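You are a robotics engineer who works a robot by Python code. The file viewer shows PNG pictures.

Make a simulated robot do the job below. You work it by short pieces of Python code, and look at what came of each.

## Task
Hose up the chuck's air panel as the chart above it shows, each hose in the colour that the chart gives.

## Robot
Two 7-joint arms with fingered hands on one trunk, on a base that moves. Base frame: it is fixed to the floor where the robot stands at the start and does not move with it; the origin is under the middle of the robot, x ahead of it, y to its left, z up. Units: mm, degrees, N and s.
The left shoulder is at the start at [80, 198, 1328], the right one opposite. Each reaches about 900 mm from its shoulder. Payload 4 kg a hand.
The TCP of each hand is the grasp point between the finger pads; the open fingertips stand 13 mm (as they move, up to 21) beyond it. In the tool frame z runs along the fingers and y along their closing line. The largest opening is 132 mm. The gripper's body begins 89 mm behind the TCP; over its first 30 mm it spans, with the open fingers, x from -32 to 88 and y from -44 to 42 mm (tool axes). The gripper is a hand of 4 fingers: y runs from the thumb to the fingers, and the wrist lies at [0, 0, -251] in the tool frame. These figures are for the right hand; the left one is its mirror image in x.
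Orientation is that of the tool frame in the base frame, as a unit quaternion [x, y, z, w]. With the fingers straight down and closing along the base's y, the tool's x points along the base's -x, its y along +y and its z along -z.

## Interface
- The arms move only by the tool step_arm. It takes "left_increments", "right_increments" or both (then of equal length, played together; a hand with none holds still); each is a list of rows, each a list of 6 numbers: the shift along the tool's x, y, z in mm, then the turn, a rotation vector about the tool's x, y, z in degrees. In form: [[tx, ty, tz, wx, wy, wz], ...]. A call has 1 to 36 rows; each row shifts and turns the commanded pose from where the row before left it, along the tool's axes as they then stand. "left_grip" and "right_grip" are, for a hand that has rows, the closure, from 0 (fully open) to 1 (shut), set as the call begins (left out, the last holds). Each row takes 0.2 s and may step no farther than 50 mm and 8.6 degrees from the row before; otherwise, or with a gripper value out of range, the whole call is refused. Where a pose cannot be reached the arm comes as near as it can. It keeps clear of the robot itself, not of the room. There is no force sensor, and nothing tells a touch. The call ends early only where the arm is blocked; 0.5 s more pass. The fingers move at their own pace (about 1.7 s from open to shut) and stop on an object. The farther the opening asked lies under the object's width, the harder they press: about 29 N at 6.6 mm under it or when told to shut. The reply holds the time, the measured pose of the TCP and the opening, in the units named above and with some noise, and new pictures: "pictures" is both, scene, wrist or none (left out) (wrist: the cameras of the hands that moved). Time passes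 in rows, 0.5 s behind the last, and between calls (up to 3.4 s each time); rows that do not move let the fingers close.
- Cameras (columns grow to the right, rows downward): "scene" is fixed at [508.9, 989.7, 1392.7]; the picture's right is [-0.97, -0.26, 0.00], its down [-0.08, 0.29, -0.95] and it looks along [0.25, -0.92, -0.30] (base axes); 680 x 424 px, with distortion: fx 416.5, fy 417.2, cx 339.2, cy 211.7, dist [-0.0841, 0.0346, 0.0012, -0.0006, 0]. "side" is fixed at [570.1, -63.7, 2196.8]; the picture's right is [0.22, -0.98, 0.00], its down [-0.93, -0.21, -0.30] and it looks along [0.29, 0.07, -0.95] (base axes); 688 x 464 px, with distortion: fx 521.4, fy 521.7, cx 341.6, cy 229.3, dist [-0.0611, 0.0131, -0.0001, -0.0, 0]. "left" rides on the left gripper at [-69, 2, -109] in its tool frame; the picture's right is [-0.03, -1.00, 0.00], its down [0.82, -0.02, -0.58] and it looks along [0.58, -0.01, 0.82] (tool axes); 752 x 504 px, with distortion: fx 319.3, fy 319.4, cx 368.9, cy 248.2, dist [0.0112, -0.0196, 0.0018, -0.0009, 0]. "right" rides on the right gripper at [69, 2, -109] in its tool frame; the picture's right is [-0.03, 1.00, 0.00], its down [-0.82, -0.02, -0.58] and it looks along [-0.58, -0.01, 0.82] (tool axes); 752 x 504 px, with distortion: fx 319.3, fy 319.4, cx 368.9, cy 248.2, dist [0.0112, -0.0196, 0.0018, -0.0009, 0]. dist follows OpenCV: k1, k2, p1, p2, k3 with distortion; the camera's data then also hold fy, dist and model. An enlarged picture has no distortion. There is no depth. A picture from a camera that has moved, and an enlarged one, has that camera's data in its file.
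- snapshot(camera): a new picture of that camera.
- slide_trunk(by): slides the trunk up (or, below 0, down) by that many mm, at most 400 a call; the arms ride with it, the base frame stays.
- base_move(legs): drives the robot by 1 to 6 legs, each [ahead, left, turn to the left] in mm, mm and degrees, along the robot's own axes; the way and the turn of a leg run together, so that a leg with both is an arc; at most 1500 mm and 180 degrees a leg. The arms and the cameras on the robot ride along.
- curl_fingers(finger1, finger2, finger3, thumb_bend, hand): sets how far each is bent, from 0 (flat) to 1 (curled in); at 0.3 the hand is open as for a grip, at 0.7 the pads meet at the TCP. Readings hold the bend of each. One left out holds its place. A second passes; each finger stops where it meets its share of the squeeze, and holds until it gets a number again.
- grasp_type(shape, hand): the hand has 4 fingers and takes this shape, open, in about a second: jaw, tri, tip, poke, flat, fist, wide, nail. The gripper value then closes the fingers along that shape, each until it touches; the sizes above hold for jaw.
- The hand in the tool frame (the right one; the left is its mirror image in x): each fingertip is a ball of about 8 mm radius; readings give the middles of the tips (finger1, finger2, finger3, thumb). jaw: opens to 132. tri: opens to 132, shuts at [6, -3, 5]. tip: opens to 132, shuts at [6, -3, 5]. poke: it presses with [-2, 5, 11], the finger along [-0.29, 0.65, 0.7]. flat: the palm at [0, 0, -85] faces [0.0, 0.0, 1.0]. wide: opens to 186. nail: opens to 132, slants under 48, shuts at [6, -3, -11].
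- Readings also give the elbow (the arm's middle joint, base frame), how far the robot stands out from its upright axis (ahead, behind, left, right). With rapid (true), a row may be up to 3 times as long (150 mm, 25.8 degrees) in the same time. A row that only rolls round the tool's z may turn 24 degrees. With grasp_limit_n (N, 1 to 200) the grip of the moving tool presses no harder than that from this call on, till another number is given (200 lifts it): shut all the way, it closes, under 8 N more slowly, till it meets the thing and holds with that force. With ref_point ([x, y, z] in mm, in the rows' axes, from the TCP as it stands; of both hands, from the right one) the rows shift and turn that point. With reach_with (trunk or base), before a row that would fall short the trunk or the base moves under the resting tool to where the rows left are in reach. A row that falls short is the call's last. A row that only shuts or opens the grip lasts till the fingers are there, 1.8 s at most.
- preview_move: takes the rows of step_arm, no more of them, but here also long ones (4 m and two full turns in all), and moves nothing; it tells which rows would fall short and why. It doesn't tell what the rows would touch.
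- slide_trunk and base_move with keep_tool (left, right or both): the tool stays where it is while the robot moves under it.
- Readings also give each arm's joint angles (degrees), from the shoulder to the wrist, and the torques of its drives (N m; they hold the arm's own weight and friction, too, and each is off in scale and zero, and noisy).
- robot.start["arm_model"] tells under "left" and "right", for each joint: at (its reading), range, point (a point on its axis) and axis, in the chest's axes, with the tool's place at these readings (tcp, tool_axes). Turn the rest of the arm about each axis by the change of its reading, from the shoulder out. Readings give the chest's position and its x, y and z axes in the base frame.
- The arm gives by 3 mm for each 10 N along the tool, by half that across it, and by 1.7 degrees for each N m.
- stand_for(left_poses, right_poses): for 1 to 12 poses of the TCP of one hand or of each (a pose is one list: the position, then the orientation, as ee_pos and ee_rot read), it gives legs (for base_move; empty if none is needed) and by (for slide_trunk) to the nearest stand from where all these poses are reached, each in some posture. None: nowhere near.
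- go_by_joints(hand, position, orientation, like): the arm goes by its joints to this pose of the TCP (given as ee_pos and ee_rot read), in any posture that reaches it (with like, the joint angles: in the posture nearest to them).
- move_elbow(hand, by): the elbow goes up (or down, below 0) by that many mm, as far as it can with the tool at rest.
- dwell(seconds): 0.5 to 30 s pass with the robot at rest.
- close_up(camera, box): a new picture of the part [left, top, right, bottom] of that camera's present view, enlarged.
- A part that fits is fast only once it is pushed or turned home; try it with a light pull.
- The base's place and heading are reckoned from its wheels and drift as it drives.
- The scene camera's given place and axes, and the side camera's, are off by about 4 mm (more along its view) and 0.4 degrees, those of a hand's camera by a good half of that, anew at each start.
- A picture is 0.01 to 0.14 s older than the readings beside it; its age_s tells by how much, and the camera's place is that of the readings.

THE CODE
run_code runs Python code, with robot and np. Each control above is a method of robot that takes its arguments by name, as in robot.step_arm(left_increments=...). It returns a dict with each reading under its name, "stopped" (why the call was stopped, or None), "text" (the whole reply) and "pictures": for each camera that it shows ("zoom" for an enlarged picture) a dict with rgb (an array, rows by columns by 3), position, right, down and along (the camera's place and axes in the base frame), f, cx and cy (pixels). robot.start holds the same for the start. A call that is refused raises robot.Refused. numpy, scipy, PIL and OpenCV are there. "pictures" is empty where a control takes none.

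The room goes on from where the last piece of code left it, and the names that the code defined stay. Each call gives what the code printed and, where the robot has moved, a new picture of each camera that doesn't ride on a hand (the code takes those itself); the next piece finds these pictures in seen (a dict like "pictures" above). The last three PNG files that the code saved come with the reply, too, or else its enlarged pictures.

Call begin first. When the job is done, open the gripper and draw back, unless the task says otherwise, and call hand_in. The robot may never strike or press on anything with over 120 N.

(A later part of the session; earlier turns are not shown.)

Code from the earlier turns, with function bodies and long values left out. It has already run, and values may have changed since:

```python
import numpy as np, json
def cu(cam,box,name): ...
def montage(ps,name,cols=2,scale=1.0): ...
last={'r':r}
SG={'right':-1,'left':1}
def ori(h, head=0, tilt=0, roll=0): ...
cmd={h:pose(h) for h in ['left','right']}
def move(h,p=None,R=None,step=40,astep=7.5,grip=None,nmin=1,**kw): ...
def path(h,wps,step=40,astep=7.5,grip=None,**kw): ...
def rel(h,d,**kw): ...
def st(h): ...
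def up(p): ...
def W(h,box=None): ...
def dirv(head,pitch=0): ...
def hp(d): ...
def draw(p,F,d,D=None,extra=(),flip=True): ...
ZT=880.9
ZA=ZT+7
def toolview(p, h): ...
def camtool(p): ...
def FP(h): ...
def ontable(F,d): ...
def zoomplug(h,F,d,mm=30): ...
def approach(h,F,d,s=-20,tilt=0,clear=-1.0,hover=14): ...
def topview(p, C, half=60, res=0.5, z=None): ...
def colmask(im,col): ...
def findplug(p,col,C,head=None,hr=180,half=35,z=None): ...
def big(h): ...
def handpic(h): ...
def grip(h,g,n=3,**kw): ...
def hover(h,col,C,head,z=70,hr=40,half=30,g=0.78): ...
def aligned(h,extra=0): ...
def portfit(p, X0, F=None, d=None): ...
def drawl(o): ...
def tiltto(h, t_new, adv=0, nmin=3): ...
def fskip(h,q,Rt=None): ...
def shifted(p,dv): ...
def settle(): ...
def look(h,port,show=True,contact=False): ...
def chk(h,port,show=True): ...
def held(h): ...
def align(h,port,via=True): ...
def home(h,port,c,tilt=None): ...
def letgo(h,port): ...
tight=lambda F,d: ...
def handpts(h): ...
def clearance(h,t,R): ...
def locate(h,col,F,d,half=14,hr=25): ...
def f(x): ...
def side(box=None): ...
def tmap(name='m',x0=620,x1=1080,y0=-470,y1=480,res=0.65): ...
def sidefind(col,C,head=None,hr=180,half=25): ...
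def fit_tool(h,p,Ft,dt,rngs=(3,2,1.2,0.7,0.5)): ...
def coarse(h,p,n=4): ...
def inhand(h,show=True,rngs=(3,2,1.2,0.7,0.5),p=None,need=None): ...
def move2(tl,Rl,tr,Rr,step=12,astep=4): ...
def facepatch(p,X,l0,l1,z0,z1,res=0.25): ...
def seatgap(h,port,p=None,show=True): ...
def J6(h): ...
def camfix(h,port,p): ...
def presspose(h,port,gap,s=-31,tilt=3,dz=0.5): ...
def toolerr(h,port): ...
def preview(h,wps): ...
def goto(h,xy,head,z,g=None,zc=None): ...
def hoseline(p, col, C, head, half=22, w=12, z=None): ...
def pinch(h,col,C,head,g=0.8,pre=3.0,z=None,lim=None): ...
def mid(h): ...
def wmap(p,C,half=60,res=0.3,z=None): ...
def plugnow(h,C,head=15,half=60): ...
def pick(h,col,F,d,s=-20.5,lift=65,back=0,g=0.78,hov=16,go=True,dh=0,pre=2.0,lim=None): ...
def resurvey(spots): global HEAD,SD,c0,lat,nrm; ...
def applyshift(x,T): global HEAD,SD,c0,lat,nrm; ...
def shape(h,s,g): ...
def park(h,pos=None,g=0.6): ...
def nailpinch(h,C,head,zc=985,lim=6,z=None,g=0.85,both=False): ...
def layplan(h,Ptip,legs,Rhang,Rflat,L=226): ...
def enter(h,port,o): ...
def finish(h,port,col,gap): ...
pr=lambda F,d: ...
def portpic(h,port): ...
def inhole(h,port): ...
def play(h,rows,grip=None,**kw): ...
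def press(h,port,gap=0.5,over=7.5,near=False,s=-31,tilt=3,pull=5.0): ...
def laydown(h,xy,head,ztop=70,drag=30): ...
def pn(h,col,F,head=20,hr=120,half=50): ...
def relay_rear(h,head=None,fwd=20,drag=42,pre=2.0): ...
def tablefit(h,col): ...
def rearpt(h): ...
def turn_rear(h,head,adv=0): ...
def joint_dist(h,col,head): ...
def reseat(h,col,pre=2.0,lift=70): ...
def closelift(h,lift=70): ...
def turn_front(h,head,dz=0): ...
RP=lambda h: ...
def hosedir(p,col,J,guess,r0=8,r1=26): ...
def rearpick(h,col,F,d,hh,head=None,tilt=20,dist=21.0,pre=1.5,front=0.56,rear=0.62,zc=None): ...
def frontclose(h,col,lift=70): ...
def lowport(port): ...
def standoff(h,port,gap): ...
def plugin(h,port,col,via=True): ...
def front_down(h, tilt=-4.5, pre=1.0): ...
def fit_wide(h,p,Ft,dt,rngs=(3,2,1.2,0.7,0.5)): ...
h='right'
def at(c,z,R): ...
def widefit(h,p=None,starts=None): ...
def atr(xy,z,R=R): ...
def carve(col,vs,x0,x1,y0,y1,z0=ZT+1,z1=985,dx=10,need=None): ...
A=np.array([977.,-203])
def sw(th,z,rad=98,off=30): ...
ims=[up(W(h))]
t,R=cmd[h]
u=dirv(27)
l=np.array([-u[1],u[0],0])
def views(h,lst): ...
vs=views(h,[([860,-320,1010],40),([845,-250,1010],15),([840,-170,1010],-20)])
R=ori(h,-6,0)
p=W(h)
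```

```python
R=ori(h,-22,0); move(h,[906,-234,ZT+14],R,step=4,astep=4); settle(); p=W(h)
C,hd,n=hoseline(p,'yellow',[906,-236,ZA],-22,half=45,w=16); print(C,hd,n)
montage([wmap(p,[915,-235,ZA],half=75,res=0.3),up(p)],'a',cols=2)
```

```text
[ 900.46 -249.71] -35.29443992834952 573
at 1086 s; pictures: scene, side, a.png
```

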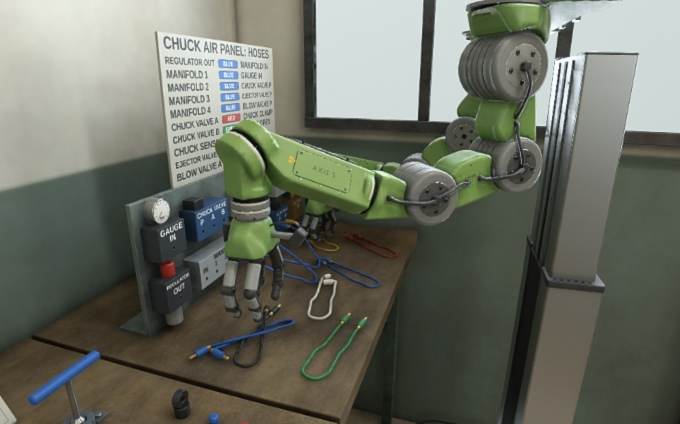

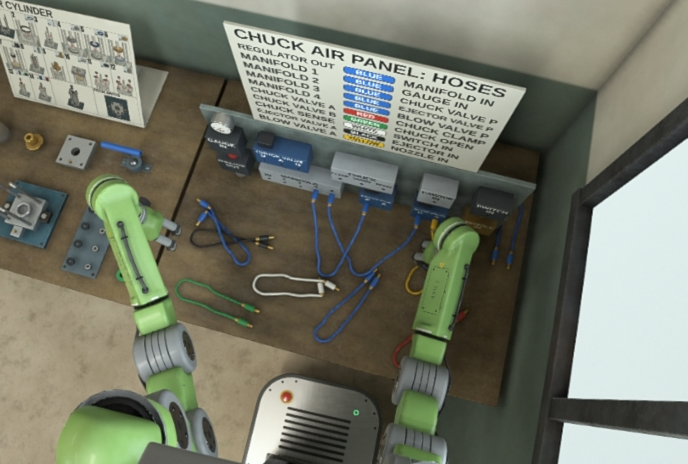

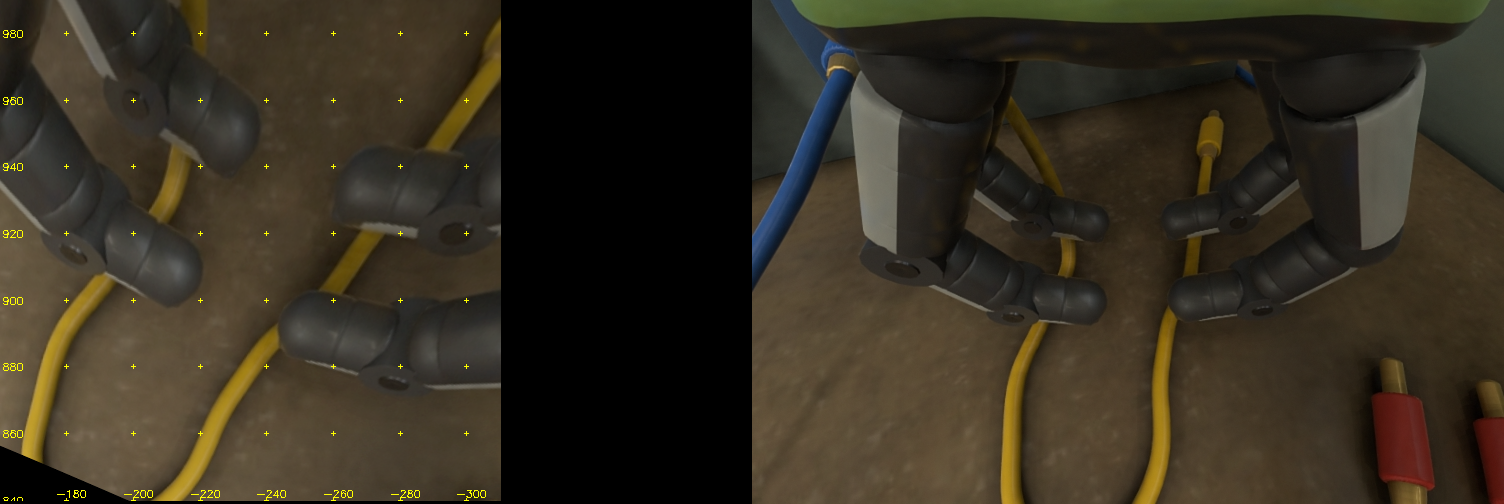

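```python
grip(h,0.68,5); R=ori(h,-30,0); move(h,[905,-238,ZT+9],R,step=3,astep=4); settle(); p=W(h); print(last['r'][h+'_fingertips'])
montage([wmap(p,[915,-235,ZA],half=75,res=0.3),up(p)],'a',cols=2)
```

```text
[[18.2, 29.3, -10.5], [-17.3, 29.9, -11.6], [-17.3, -29.0, -10.9], [17.9, -28.9, -11.1]]
at 1089 s; pictures: scene, side, a.png
```

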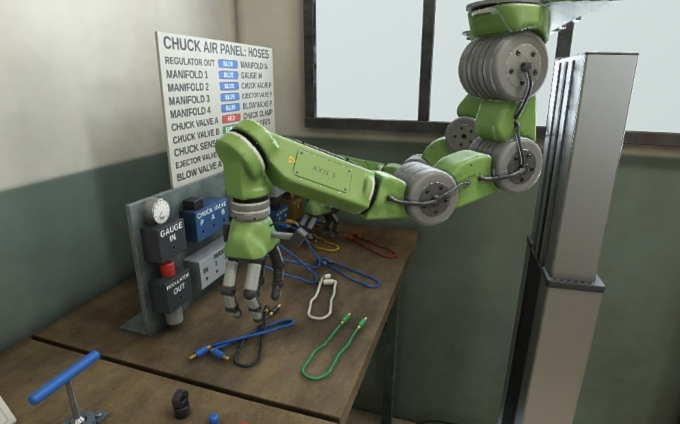

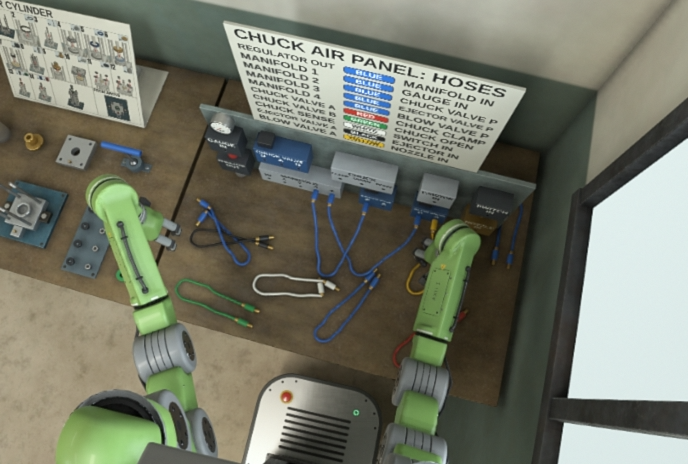

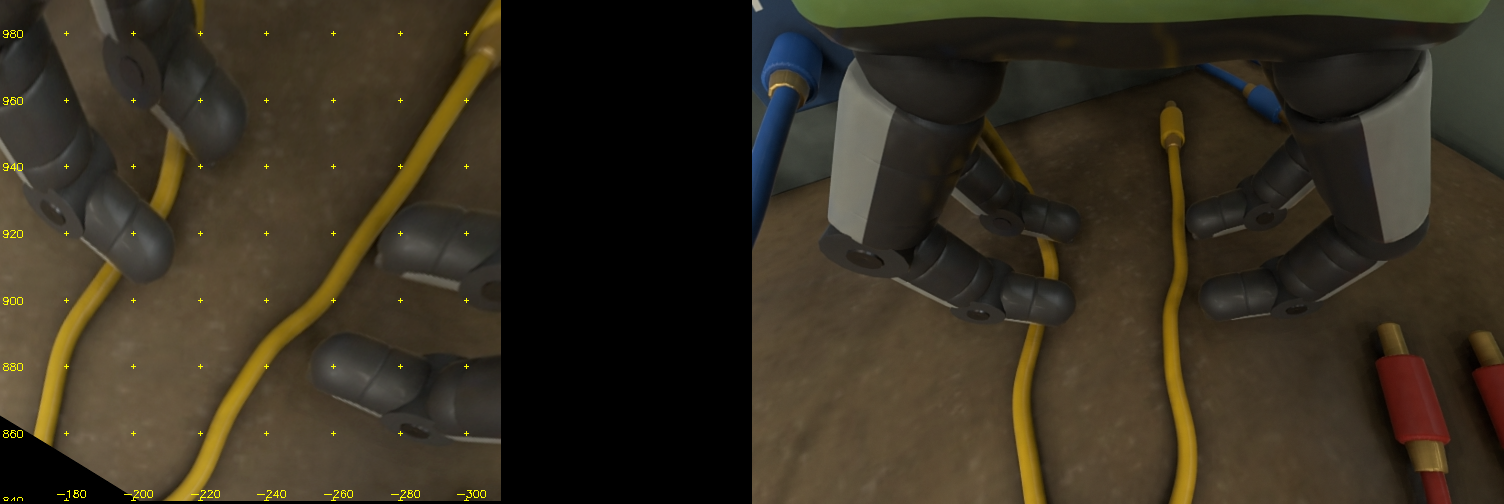

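```python
move(h,[903,-241,ZT+3],step=3); move(h,[901,-244,ZT+1],grip=0.82,nmin=4); ims=[up(W(h))]
move(h,[901,-244,ZT-2.5],step=2); r=grip(h,1.0,6,grasp_limit_n=6); ims.append(up(W(h))); rel(h,[0,0,14],step=6); ims.append(up(W(h))); print(last['r'][h+'_fingertips'])
montage(ims,'a',cols=2)
```

```text
[[17.9, 3.2, -10.1], [-18.2, 16.6, -12.4], [-18.7, 2.1, -13.4], [18.0, -9.8, -10.4]]
at 1096 s; pictures: scene, side, a.png
```

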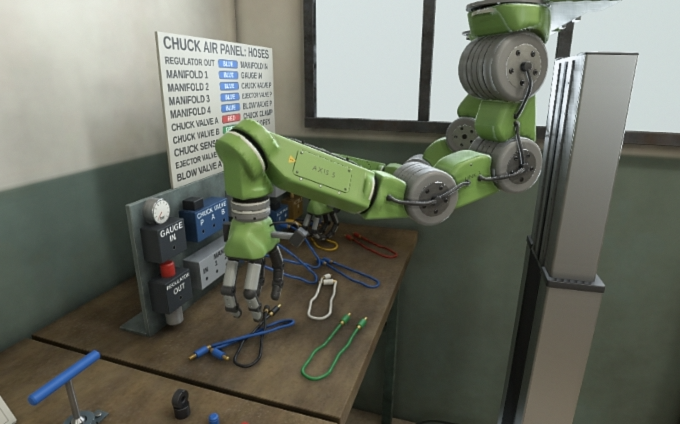

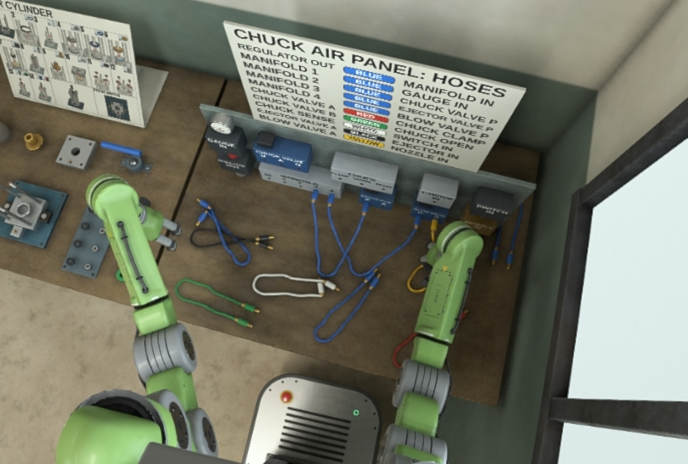

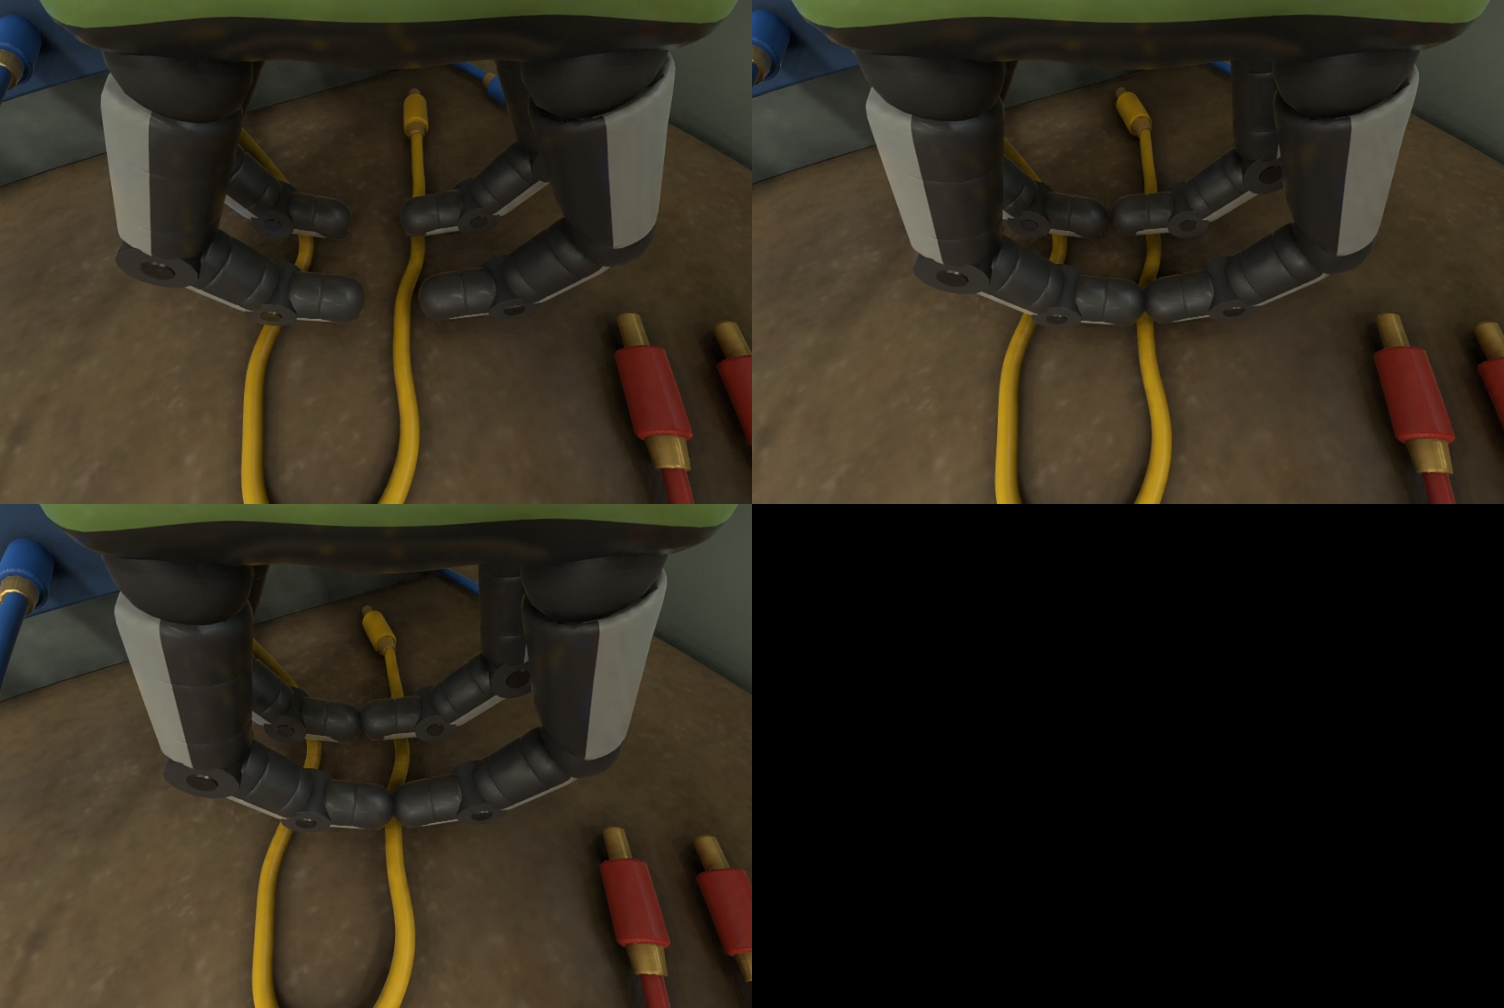

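```python
move(h,None,None,grip=0.80,nmin=4,grasp_limit_n=200); settle(); p=W(h); ims=[up(p)]
C,hd,n=hoseline(p,'yellow',[903,-250,ZA],-35,half=40,w=14); print(C,hd,n); tt,_=camtool(p); print(tt,cmd[h][0])
montage([wmap(p,[915,-245,ZA],half=75,res=0.3),up(p)],'a',cols=2)
```

```text
[ 900.95 -252.92] -37.730539324452394 1052
[ 901.52 -242.22  892.63] [ 901.  -244.   892.4]
at 1098 s; pictures: scene, side, a.png
```

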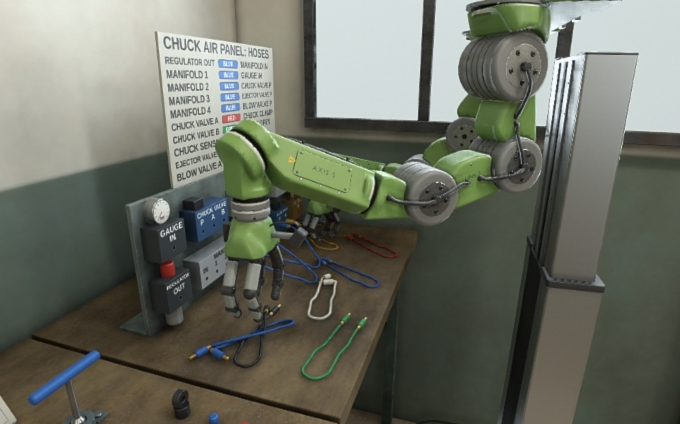

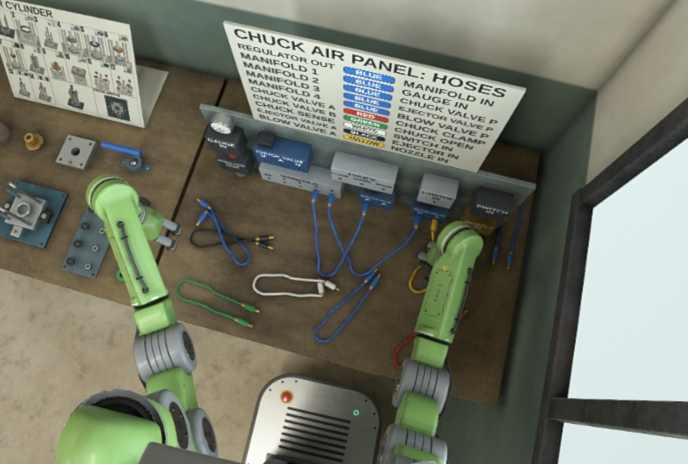

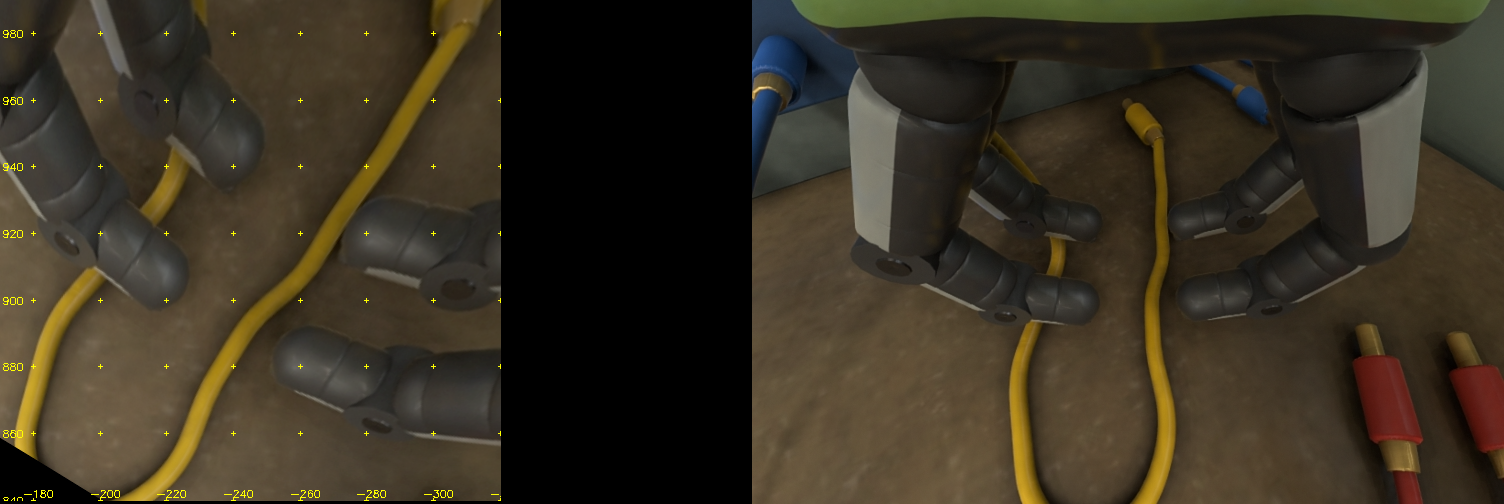

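```python
R=ori(h,-38,-8); FN=np.array([18.*SG[h],0,-11])
path(h,[(np.array([916.,-261,ZT+12])-ori(h,-34,0)@FN+[0,0,4],ori(h,-34,0),3),(np.array([936.,-281,ZT+13])-R@FN,R,4)],astep=3); settle(); p=W(h)
montage([wmap(p,[930,-265,ZA],half=75,res=0.3),up(p)],'a',cols=2); st(h)
```

```text
right pos [ 919.8 -267.5  886.1] err [-0.95  1.58  0.59] rot err [ 0.39 -0.37 -0.07] w 26.3 q [10.5, 27.8, 14.5, 47.8, 143.5, 119.5, 77.3] elbow [645.1, -237.9, 1172.4]
at 1102 s; pictures: scene, side, a.png
```

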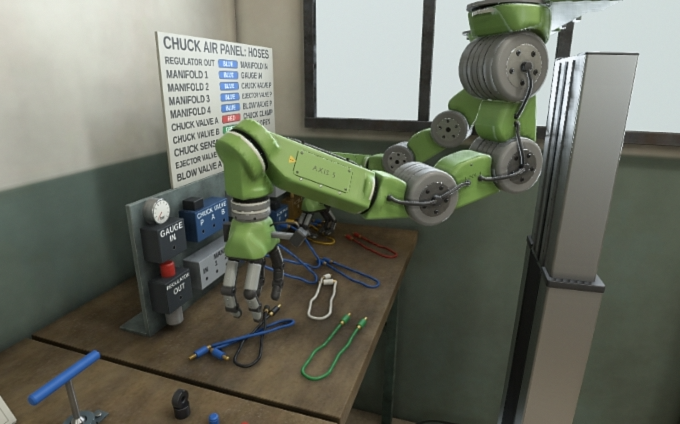

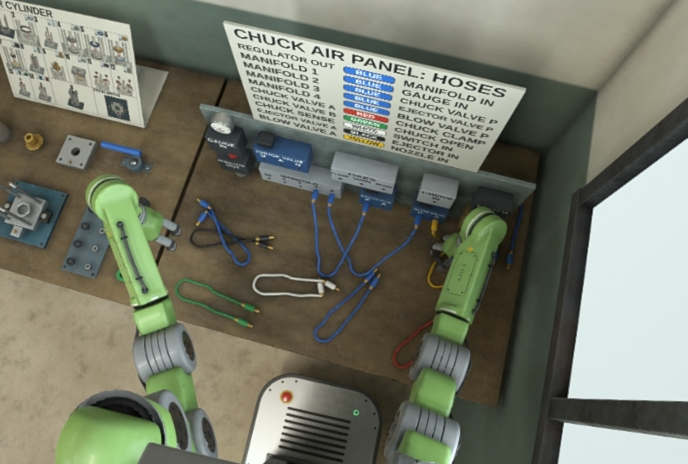

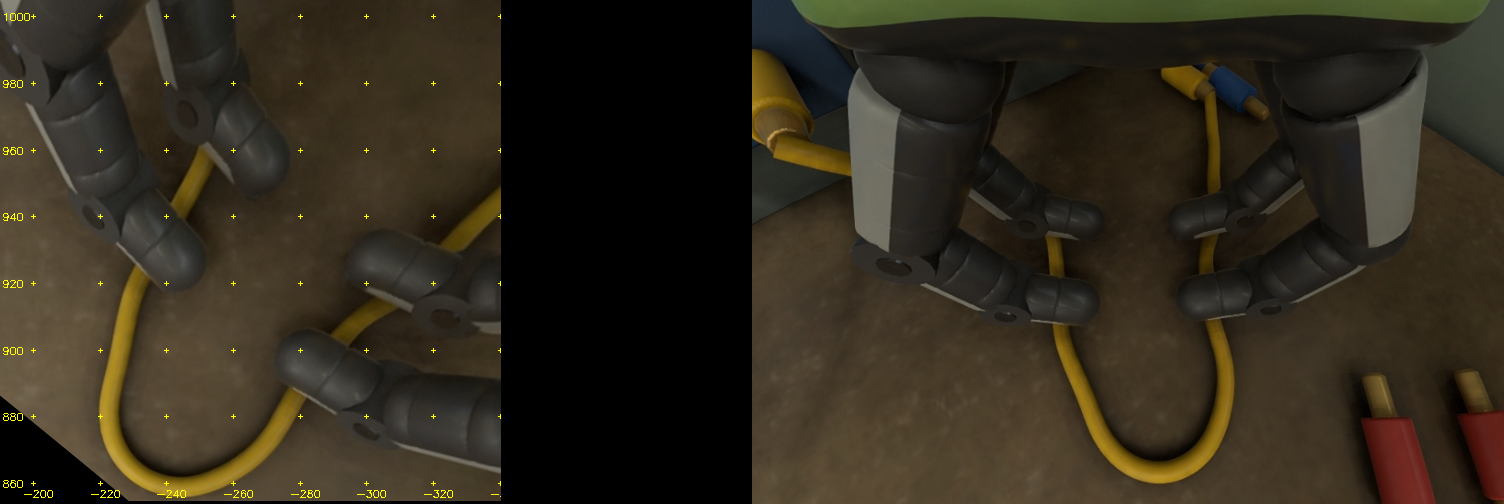

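```python
R=ori(h,-30,0)
path(h,[(np.array([916.,-261,ZT+12])-ori(h,-34,0)@FN+[0,0,6],ori(h,-34,0),4),([899,-238,ZT+11],R,4)],astep=3); settle(); p=W(h)
montage([wmap(p,[915,-245,ZA],half=90,res=0.36),up(p)],'a',cols=2)
```

```text
at 1105 s; pictures: scene, side, a.png
```

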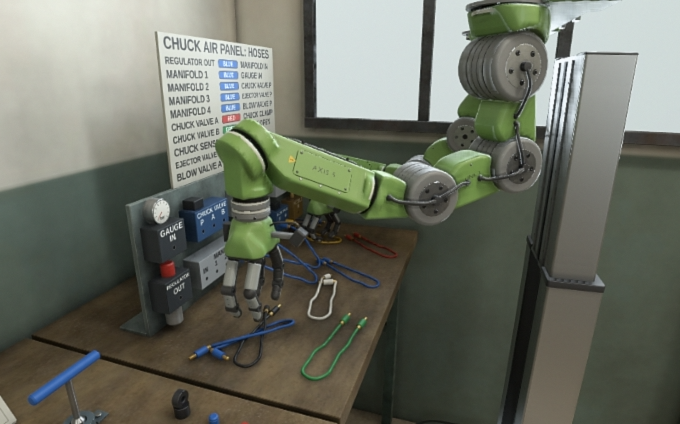

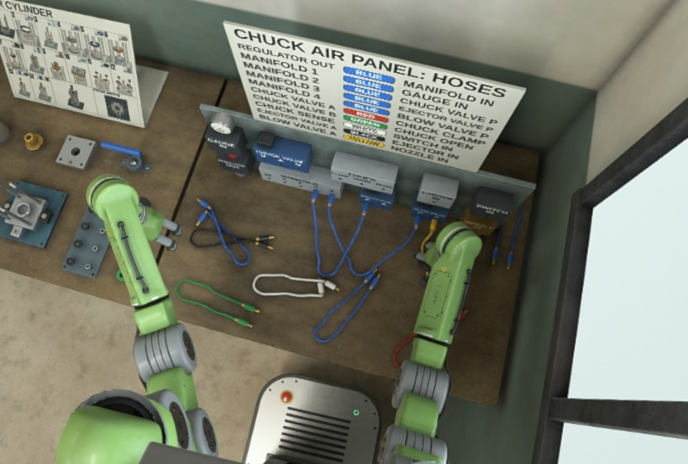

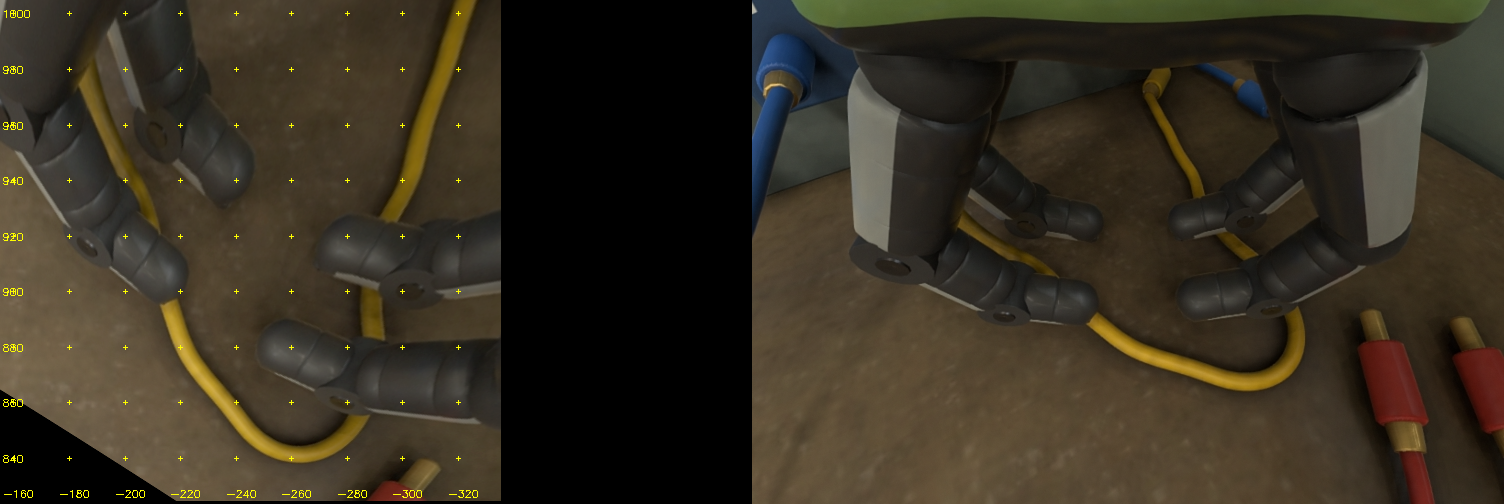

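```python
path(h,[([899,-238,ZT+45],None,3),([899,-238,ZT+100],None,8)]); shape(h,'nail',0.3)
vs=views(h,[([840,-170,1010],-20),([845,-250,1010],15),([860,-330,1010],30)])
carve('yellow',vs+[side([385,205,475,305])],810,990,-360,-160,need=3)
montage([up(v) for v in vs],'a',cols=2,scale=0.8)
```

```text
810.0 [(-222, 23, 328)]
820.0 [(-235, 13, 55), (-210, 36, 73)]
830.0 [(-238, 7, 52), (-206, 40, 59)]
840.0 [(-239, 7, 61), (-202, 43, 54)]
850.0 [(-239, 8, 76), (-199, 46, 55)]
860.0 [(-238, 8, 77), (-198, 48, 55)]
870.0 [(-238, 9, 78), (-197, 47, 57)]
880.0 [(-239, 10, 79), (-196, 47, 41)]
890.0 [(-240, 10, 72), (-197, 46, 43)]
900.0 [(-243, 8, 57), (-196, 46, 52)]
910.0 [(-246, 8, 72), (-194, 47, 81)]
920.0 [(-247, 8, 60), (-192, 53, 84)]
930.0 [(-249, 7, 58), (-194, 61, 73)]
940.0 [(-251, 8, 61), (-196, 68, 72)]
950.0 [(-255, 8, 46), (-198, 73, 62)]
960.0 [(-257, 9, 59), (-200, 74, 62)]
970.0 [(-259, 9, 68), (-202, 77, 60)]
980.0 [(-278, 25, 151), (-262, 10, 62), (-205, 84, 8), (-200, 74, 6)]
990.0 [(-283, 13, 380), (-264, 2, 6), (-204, 81, 143)]
at 1117 s; pictures: scene, side, a.png
```

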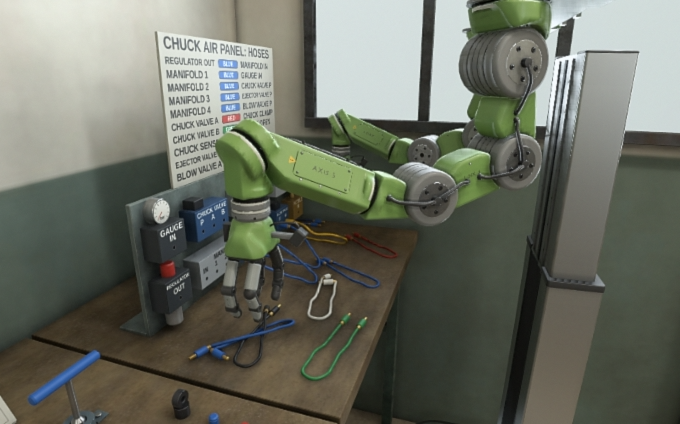

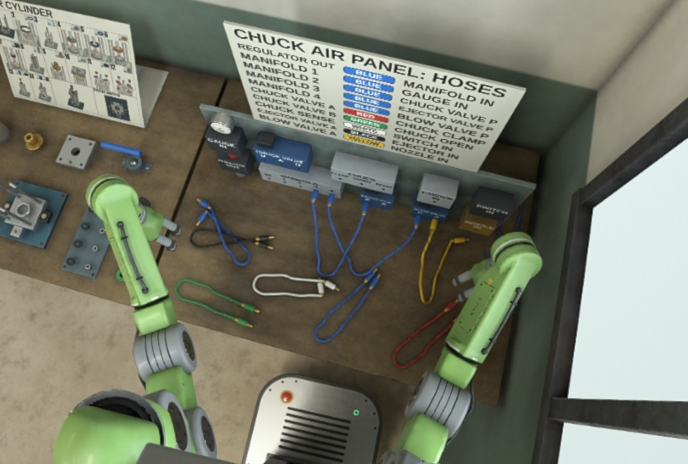

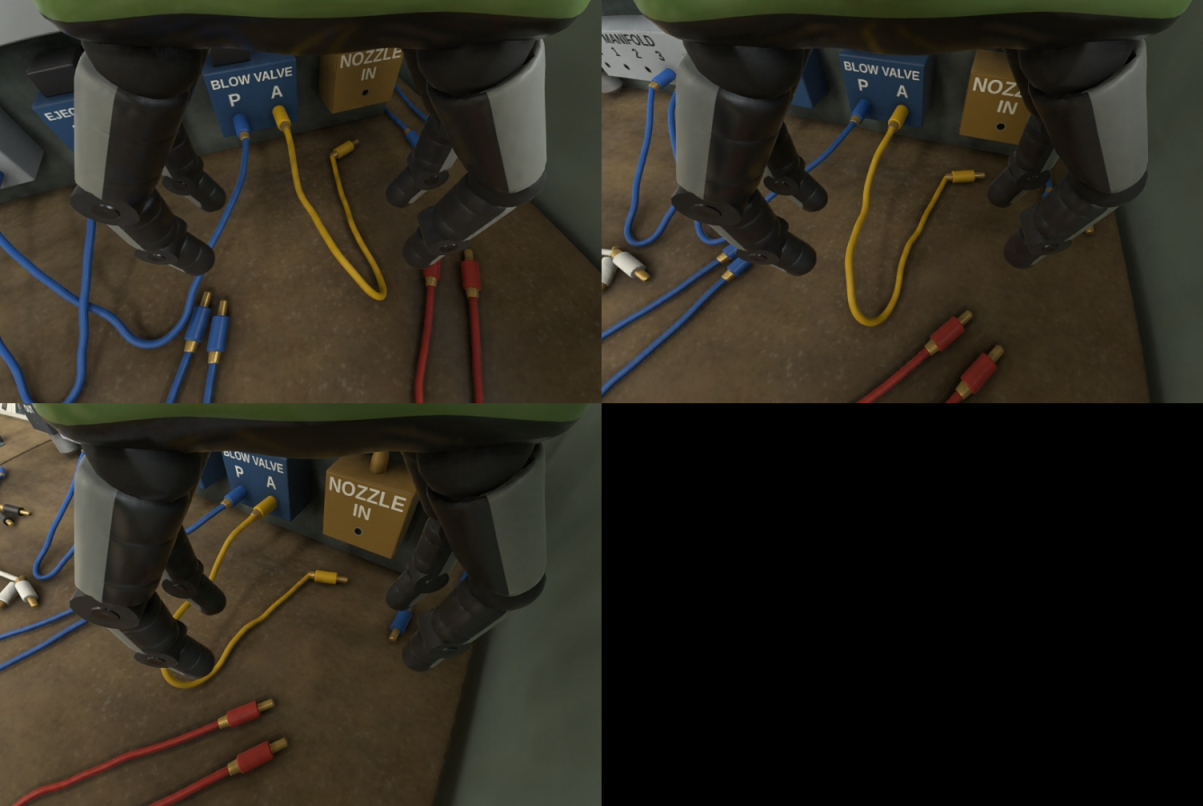

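```python
R=ori(h,-13,0); move(h,[915,-262,ZT+100],R,step=25); shape(h,'nail',0.76)
path(h,[([915,-262,ZT+30],None,10),([915,-256,ZT+12],None,5)]); settle(); p=W(h)
C,hd,n=hoseline(p,'yellow',[915,-254,ZA],-15,half=40,w=16); print(C,hd,n); tt,_=camtool(p); print(tt,cmd[h][0])
montage([wmap(p,[925,-250,ZA],half=75,res=0.3),up(p)],'a',cols=2)
```

```text
[ 916.59 -248.06] -16.510848009409223 1485
[ 916.85 -255.84  892.08] [ 915.  -256.   892.9]
at 1124 s; pictures: scene, side, a.png
```

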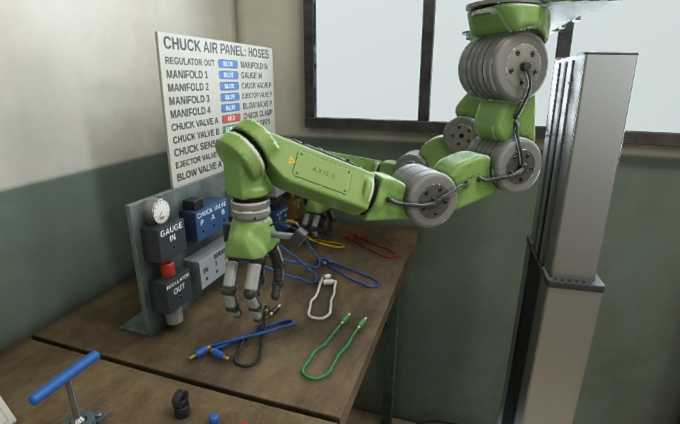

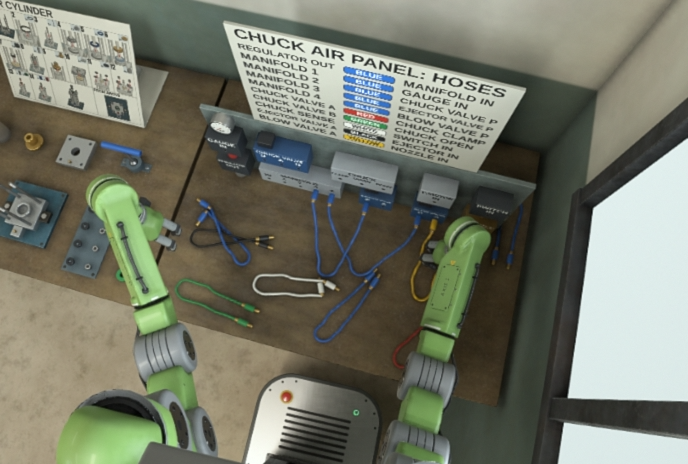

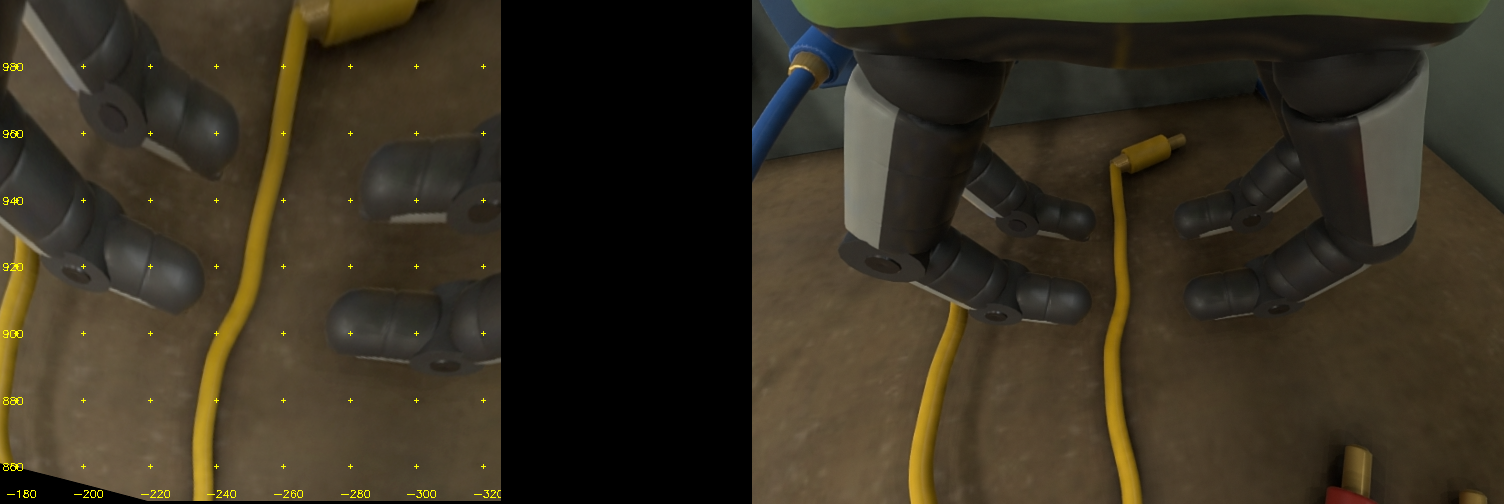

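```python
move(h,[915.5,-252,ZT+4],ori(h,-15,0),step=4); move(h,[915.5,-252,ZT-2.5],step=3); r=grip(h,1.0,7,grasp_limit_n=6); rel(h,[0,0,7],step=4); ims=[up(W(h))]; print(last['r'][h+'_fingertips'])
path(h,[([900,-268,ZT+18],ori(h,-25,0),6),([868,-250,ZT+16],ori(h,-35,0),6)],astep=4); settle(); p=W(h); ims.append(up(p)); print(last['r'][h+'_fingertips'])
montage(ims+[wmap(p,[890,-270,ZA],half=75,res=0.3)],'a',cols=2)
```

```text
[[18.3, 6.7, -10.0], [-18.2, 7.9, -9.3], [-17.1, -7.7, -8.3], [18.9, -8.6, -9.9]]
[[18.3, 6.7, -10.0], [-18.2, 7.9, -9.3], [-17.1, -7.7, -8.3], [18.9, -8.6, -9.9]]
at 1133 s; pictures: scene, side, a.png
```

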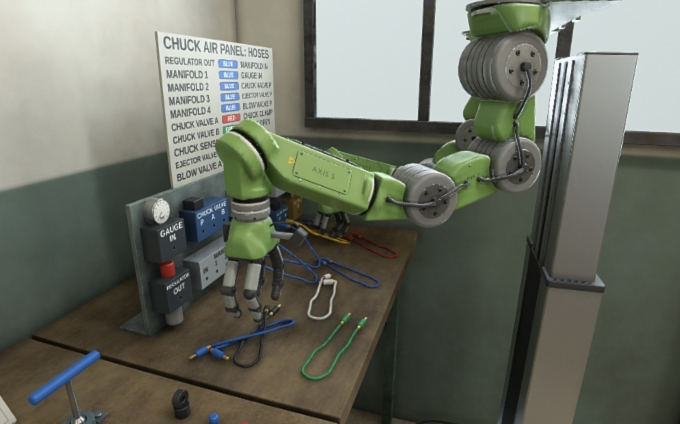

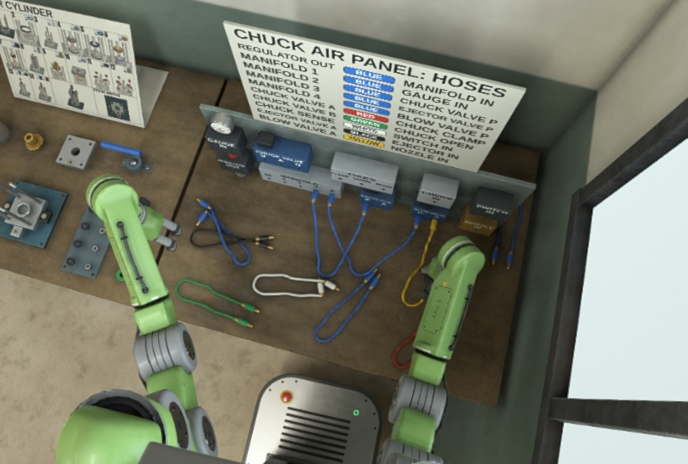

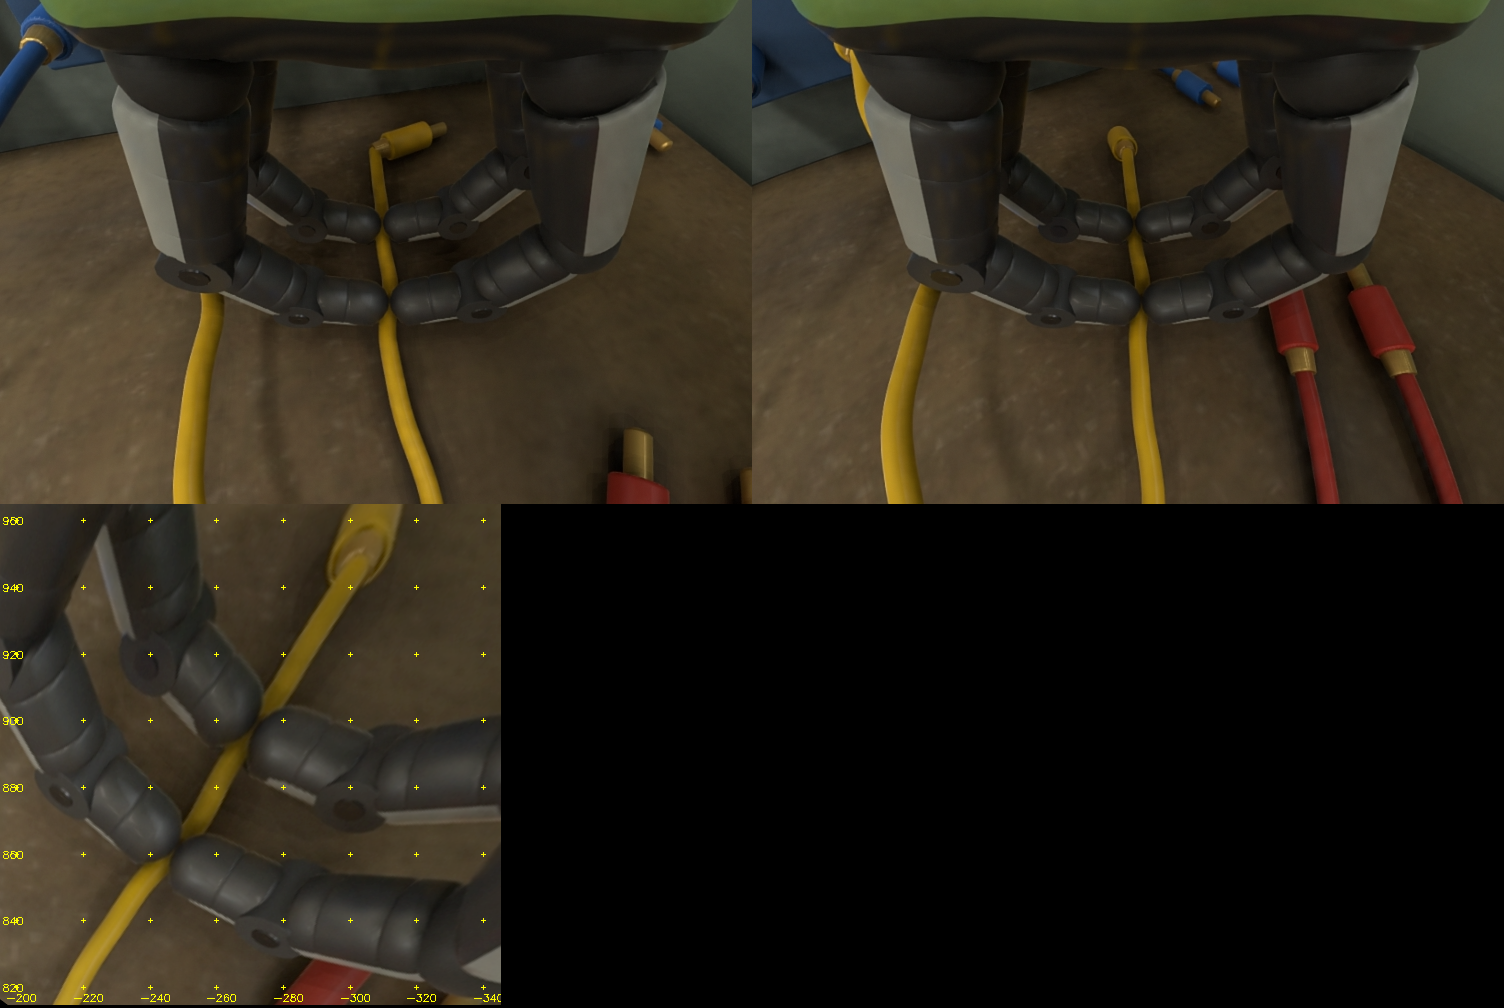

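```python
R=ori(h,-42,0)
path(h,[([880,-258,ZT+10],R,4),([874,-253,ZT-1.5],None,3)],astep=3); ims=[up(W(h))]
grip(h,0.93,4); grip(h,0.85,4,grasp_limit_n=200); settle(); p=W(h); ims.append(up(p))
F,d,sc=findplug(p,'yellow',[945,-310,ZA],-40,60,45); print(F,hp(d),sc); tt,Rt=camtool(p); print(Rt.T@(F-tt),tt,last['r'][h+'_fingertips'])
montage(ims,'a',cols=2)
```

```text
[ 962.72 -317.45  887.9 ] (np.float64(-20.0), np.float64(0.0)) 1.6287012422120941
[-109.53   10.99   -9.45] [ 874.12 -252.1   878.53] [[17.6, 18.2, -11.1], [-18.6, 17.3, -10.6], [-18.1, -18.1, -9.8], [18.9, -18.0, -11.0]]
at 1139 s; pictures: scene, side, a.png
```

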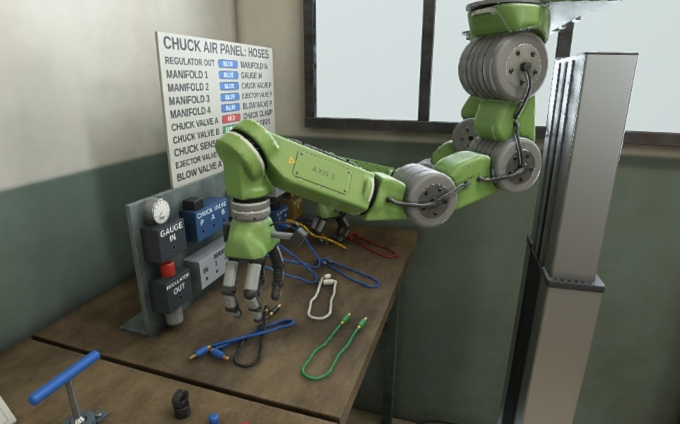

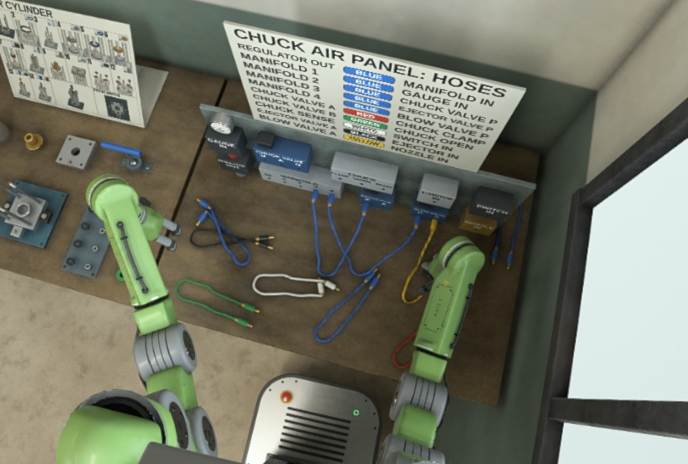

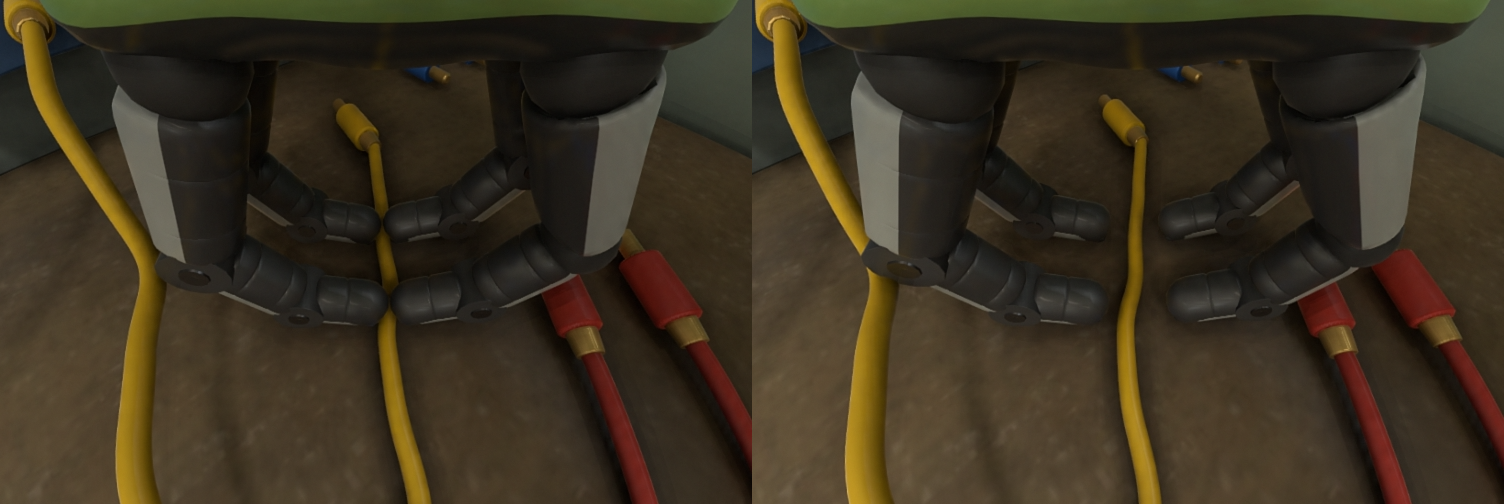

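```python
R=ori(h,-35,0); grip(h,0.81,3)
path(h,[([874,-253,ZT-0.5],None),([905,-281,ZT-0.5],ori(h,-39,0),6)]); settle()
def nailfit(h,col,F,d):
    p,F,d,inl=locate(h,col,F,d,half=22,hr=45); tt,Rt=camtool(p); Ft,dt=Rt.T@(F-tt),Rt.T@d
    print(' plug',F,'%.0f'%hp(d)[0],'in tool',Ft*[SG[h],1,1],'yaw %.1f'%np.degrees(np.arcsin(dt[1])),'inl',inl); return F,d,tt,p
F,d,tt,p=nailfit(h,'yellow',F,d); ims=[draw(p,F,d)]
c=F-19*d; t=np.r_[(c-18*dirv(-33))[:2],tt[2]]
move(h,cmd[h][0]+t-tt,ori(h,-33,0),step=5); settle(); F,d,tt,p=nailfit(h,'yellow',F,d); ims.append(mid(h))
montage(ims,'a',cols=2)
```

```text
plug [ 958.51 -314.81  887.87] -16 in tool [63.99  7.38 -8.57] yaw 23.5 inl 0.95
 plug [ 958.4  -314.64  887.43] -16 in tool [34.47  5.99 -8.78] yaw 17.9 inl 0.98
at 1144 s; pictures: scene, side, a.png
```

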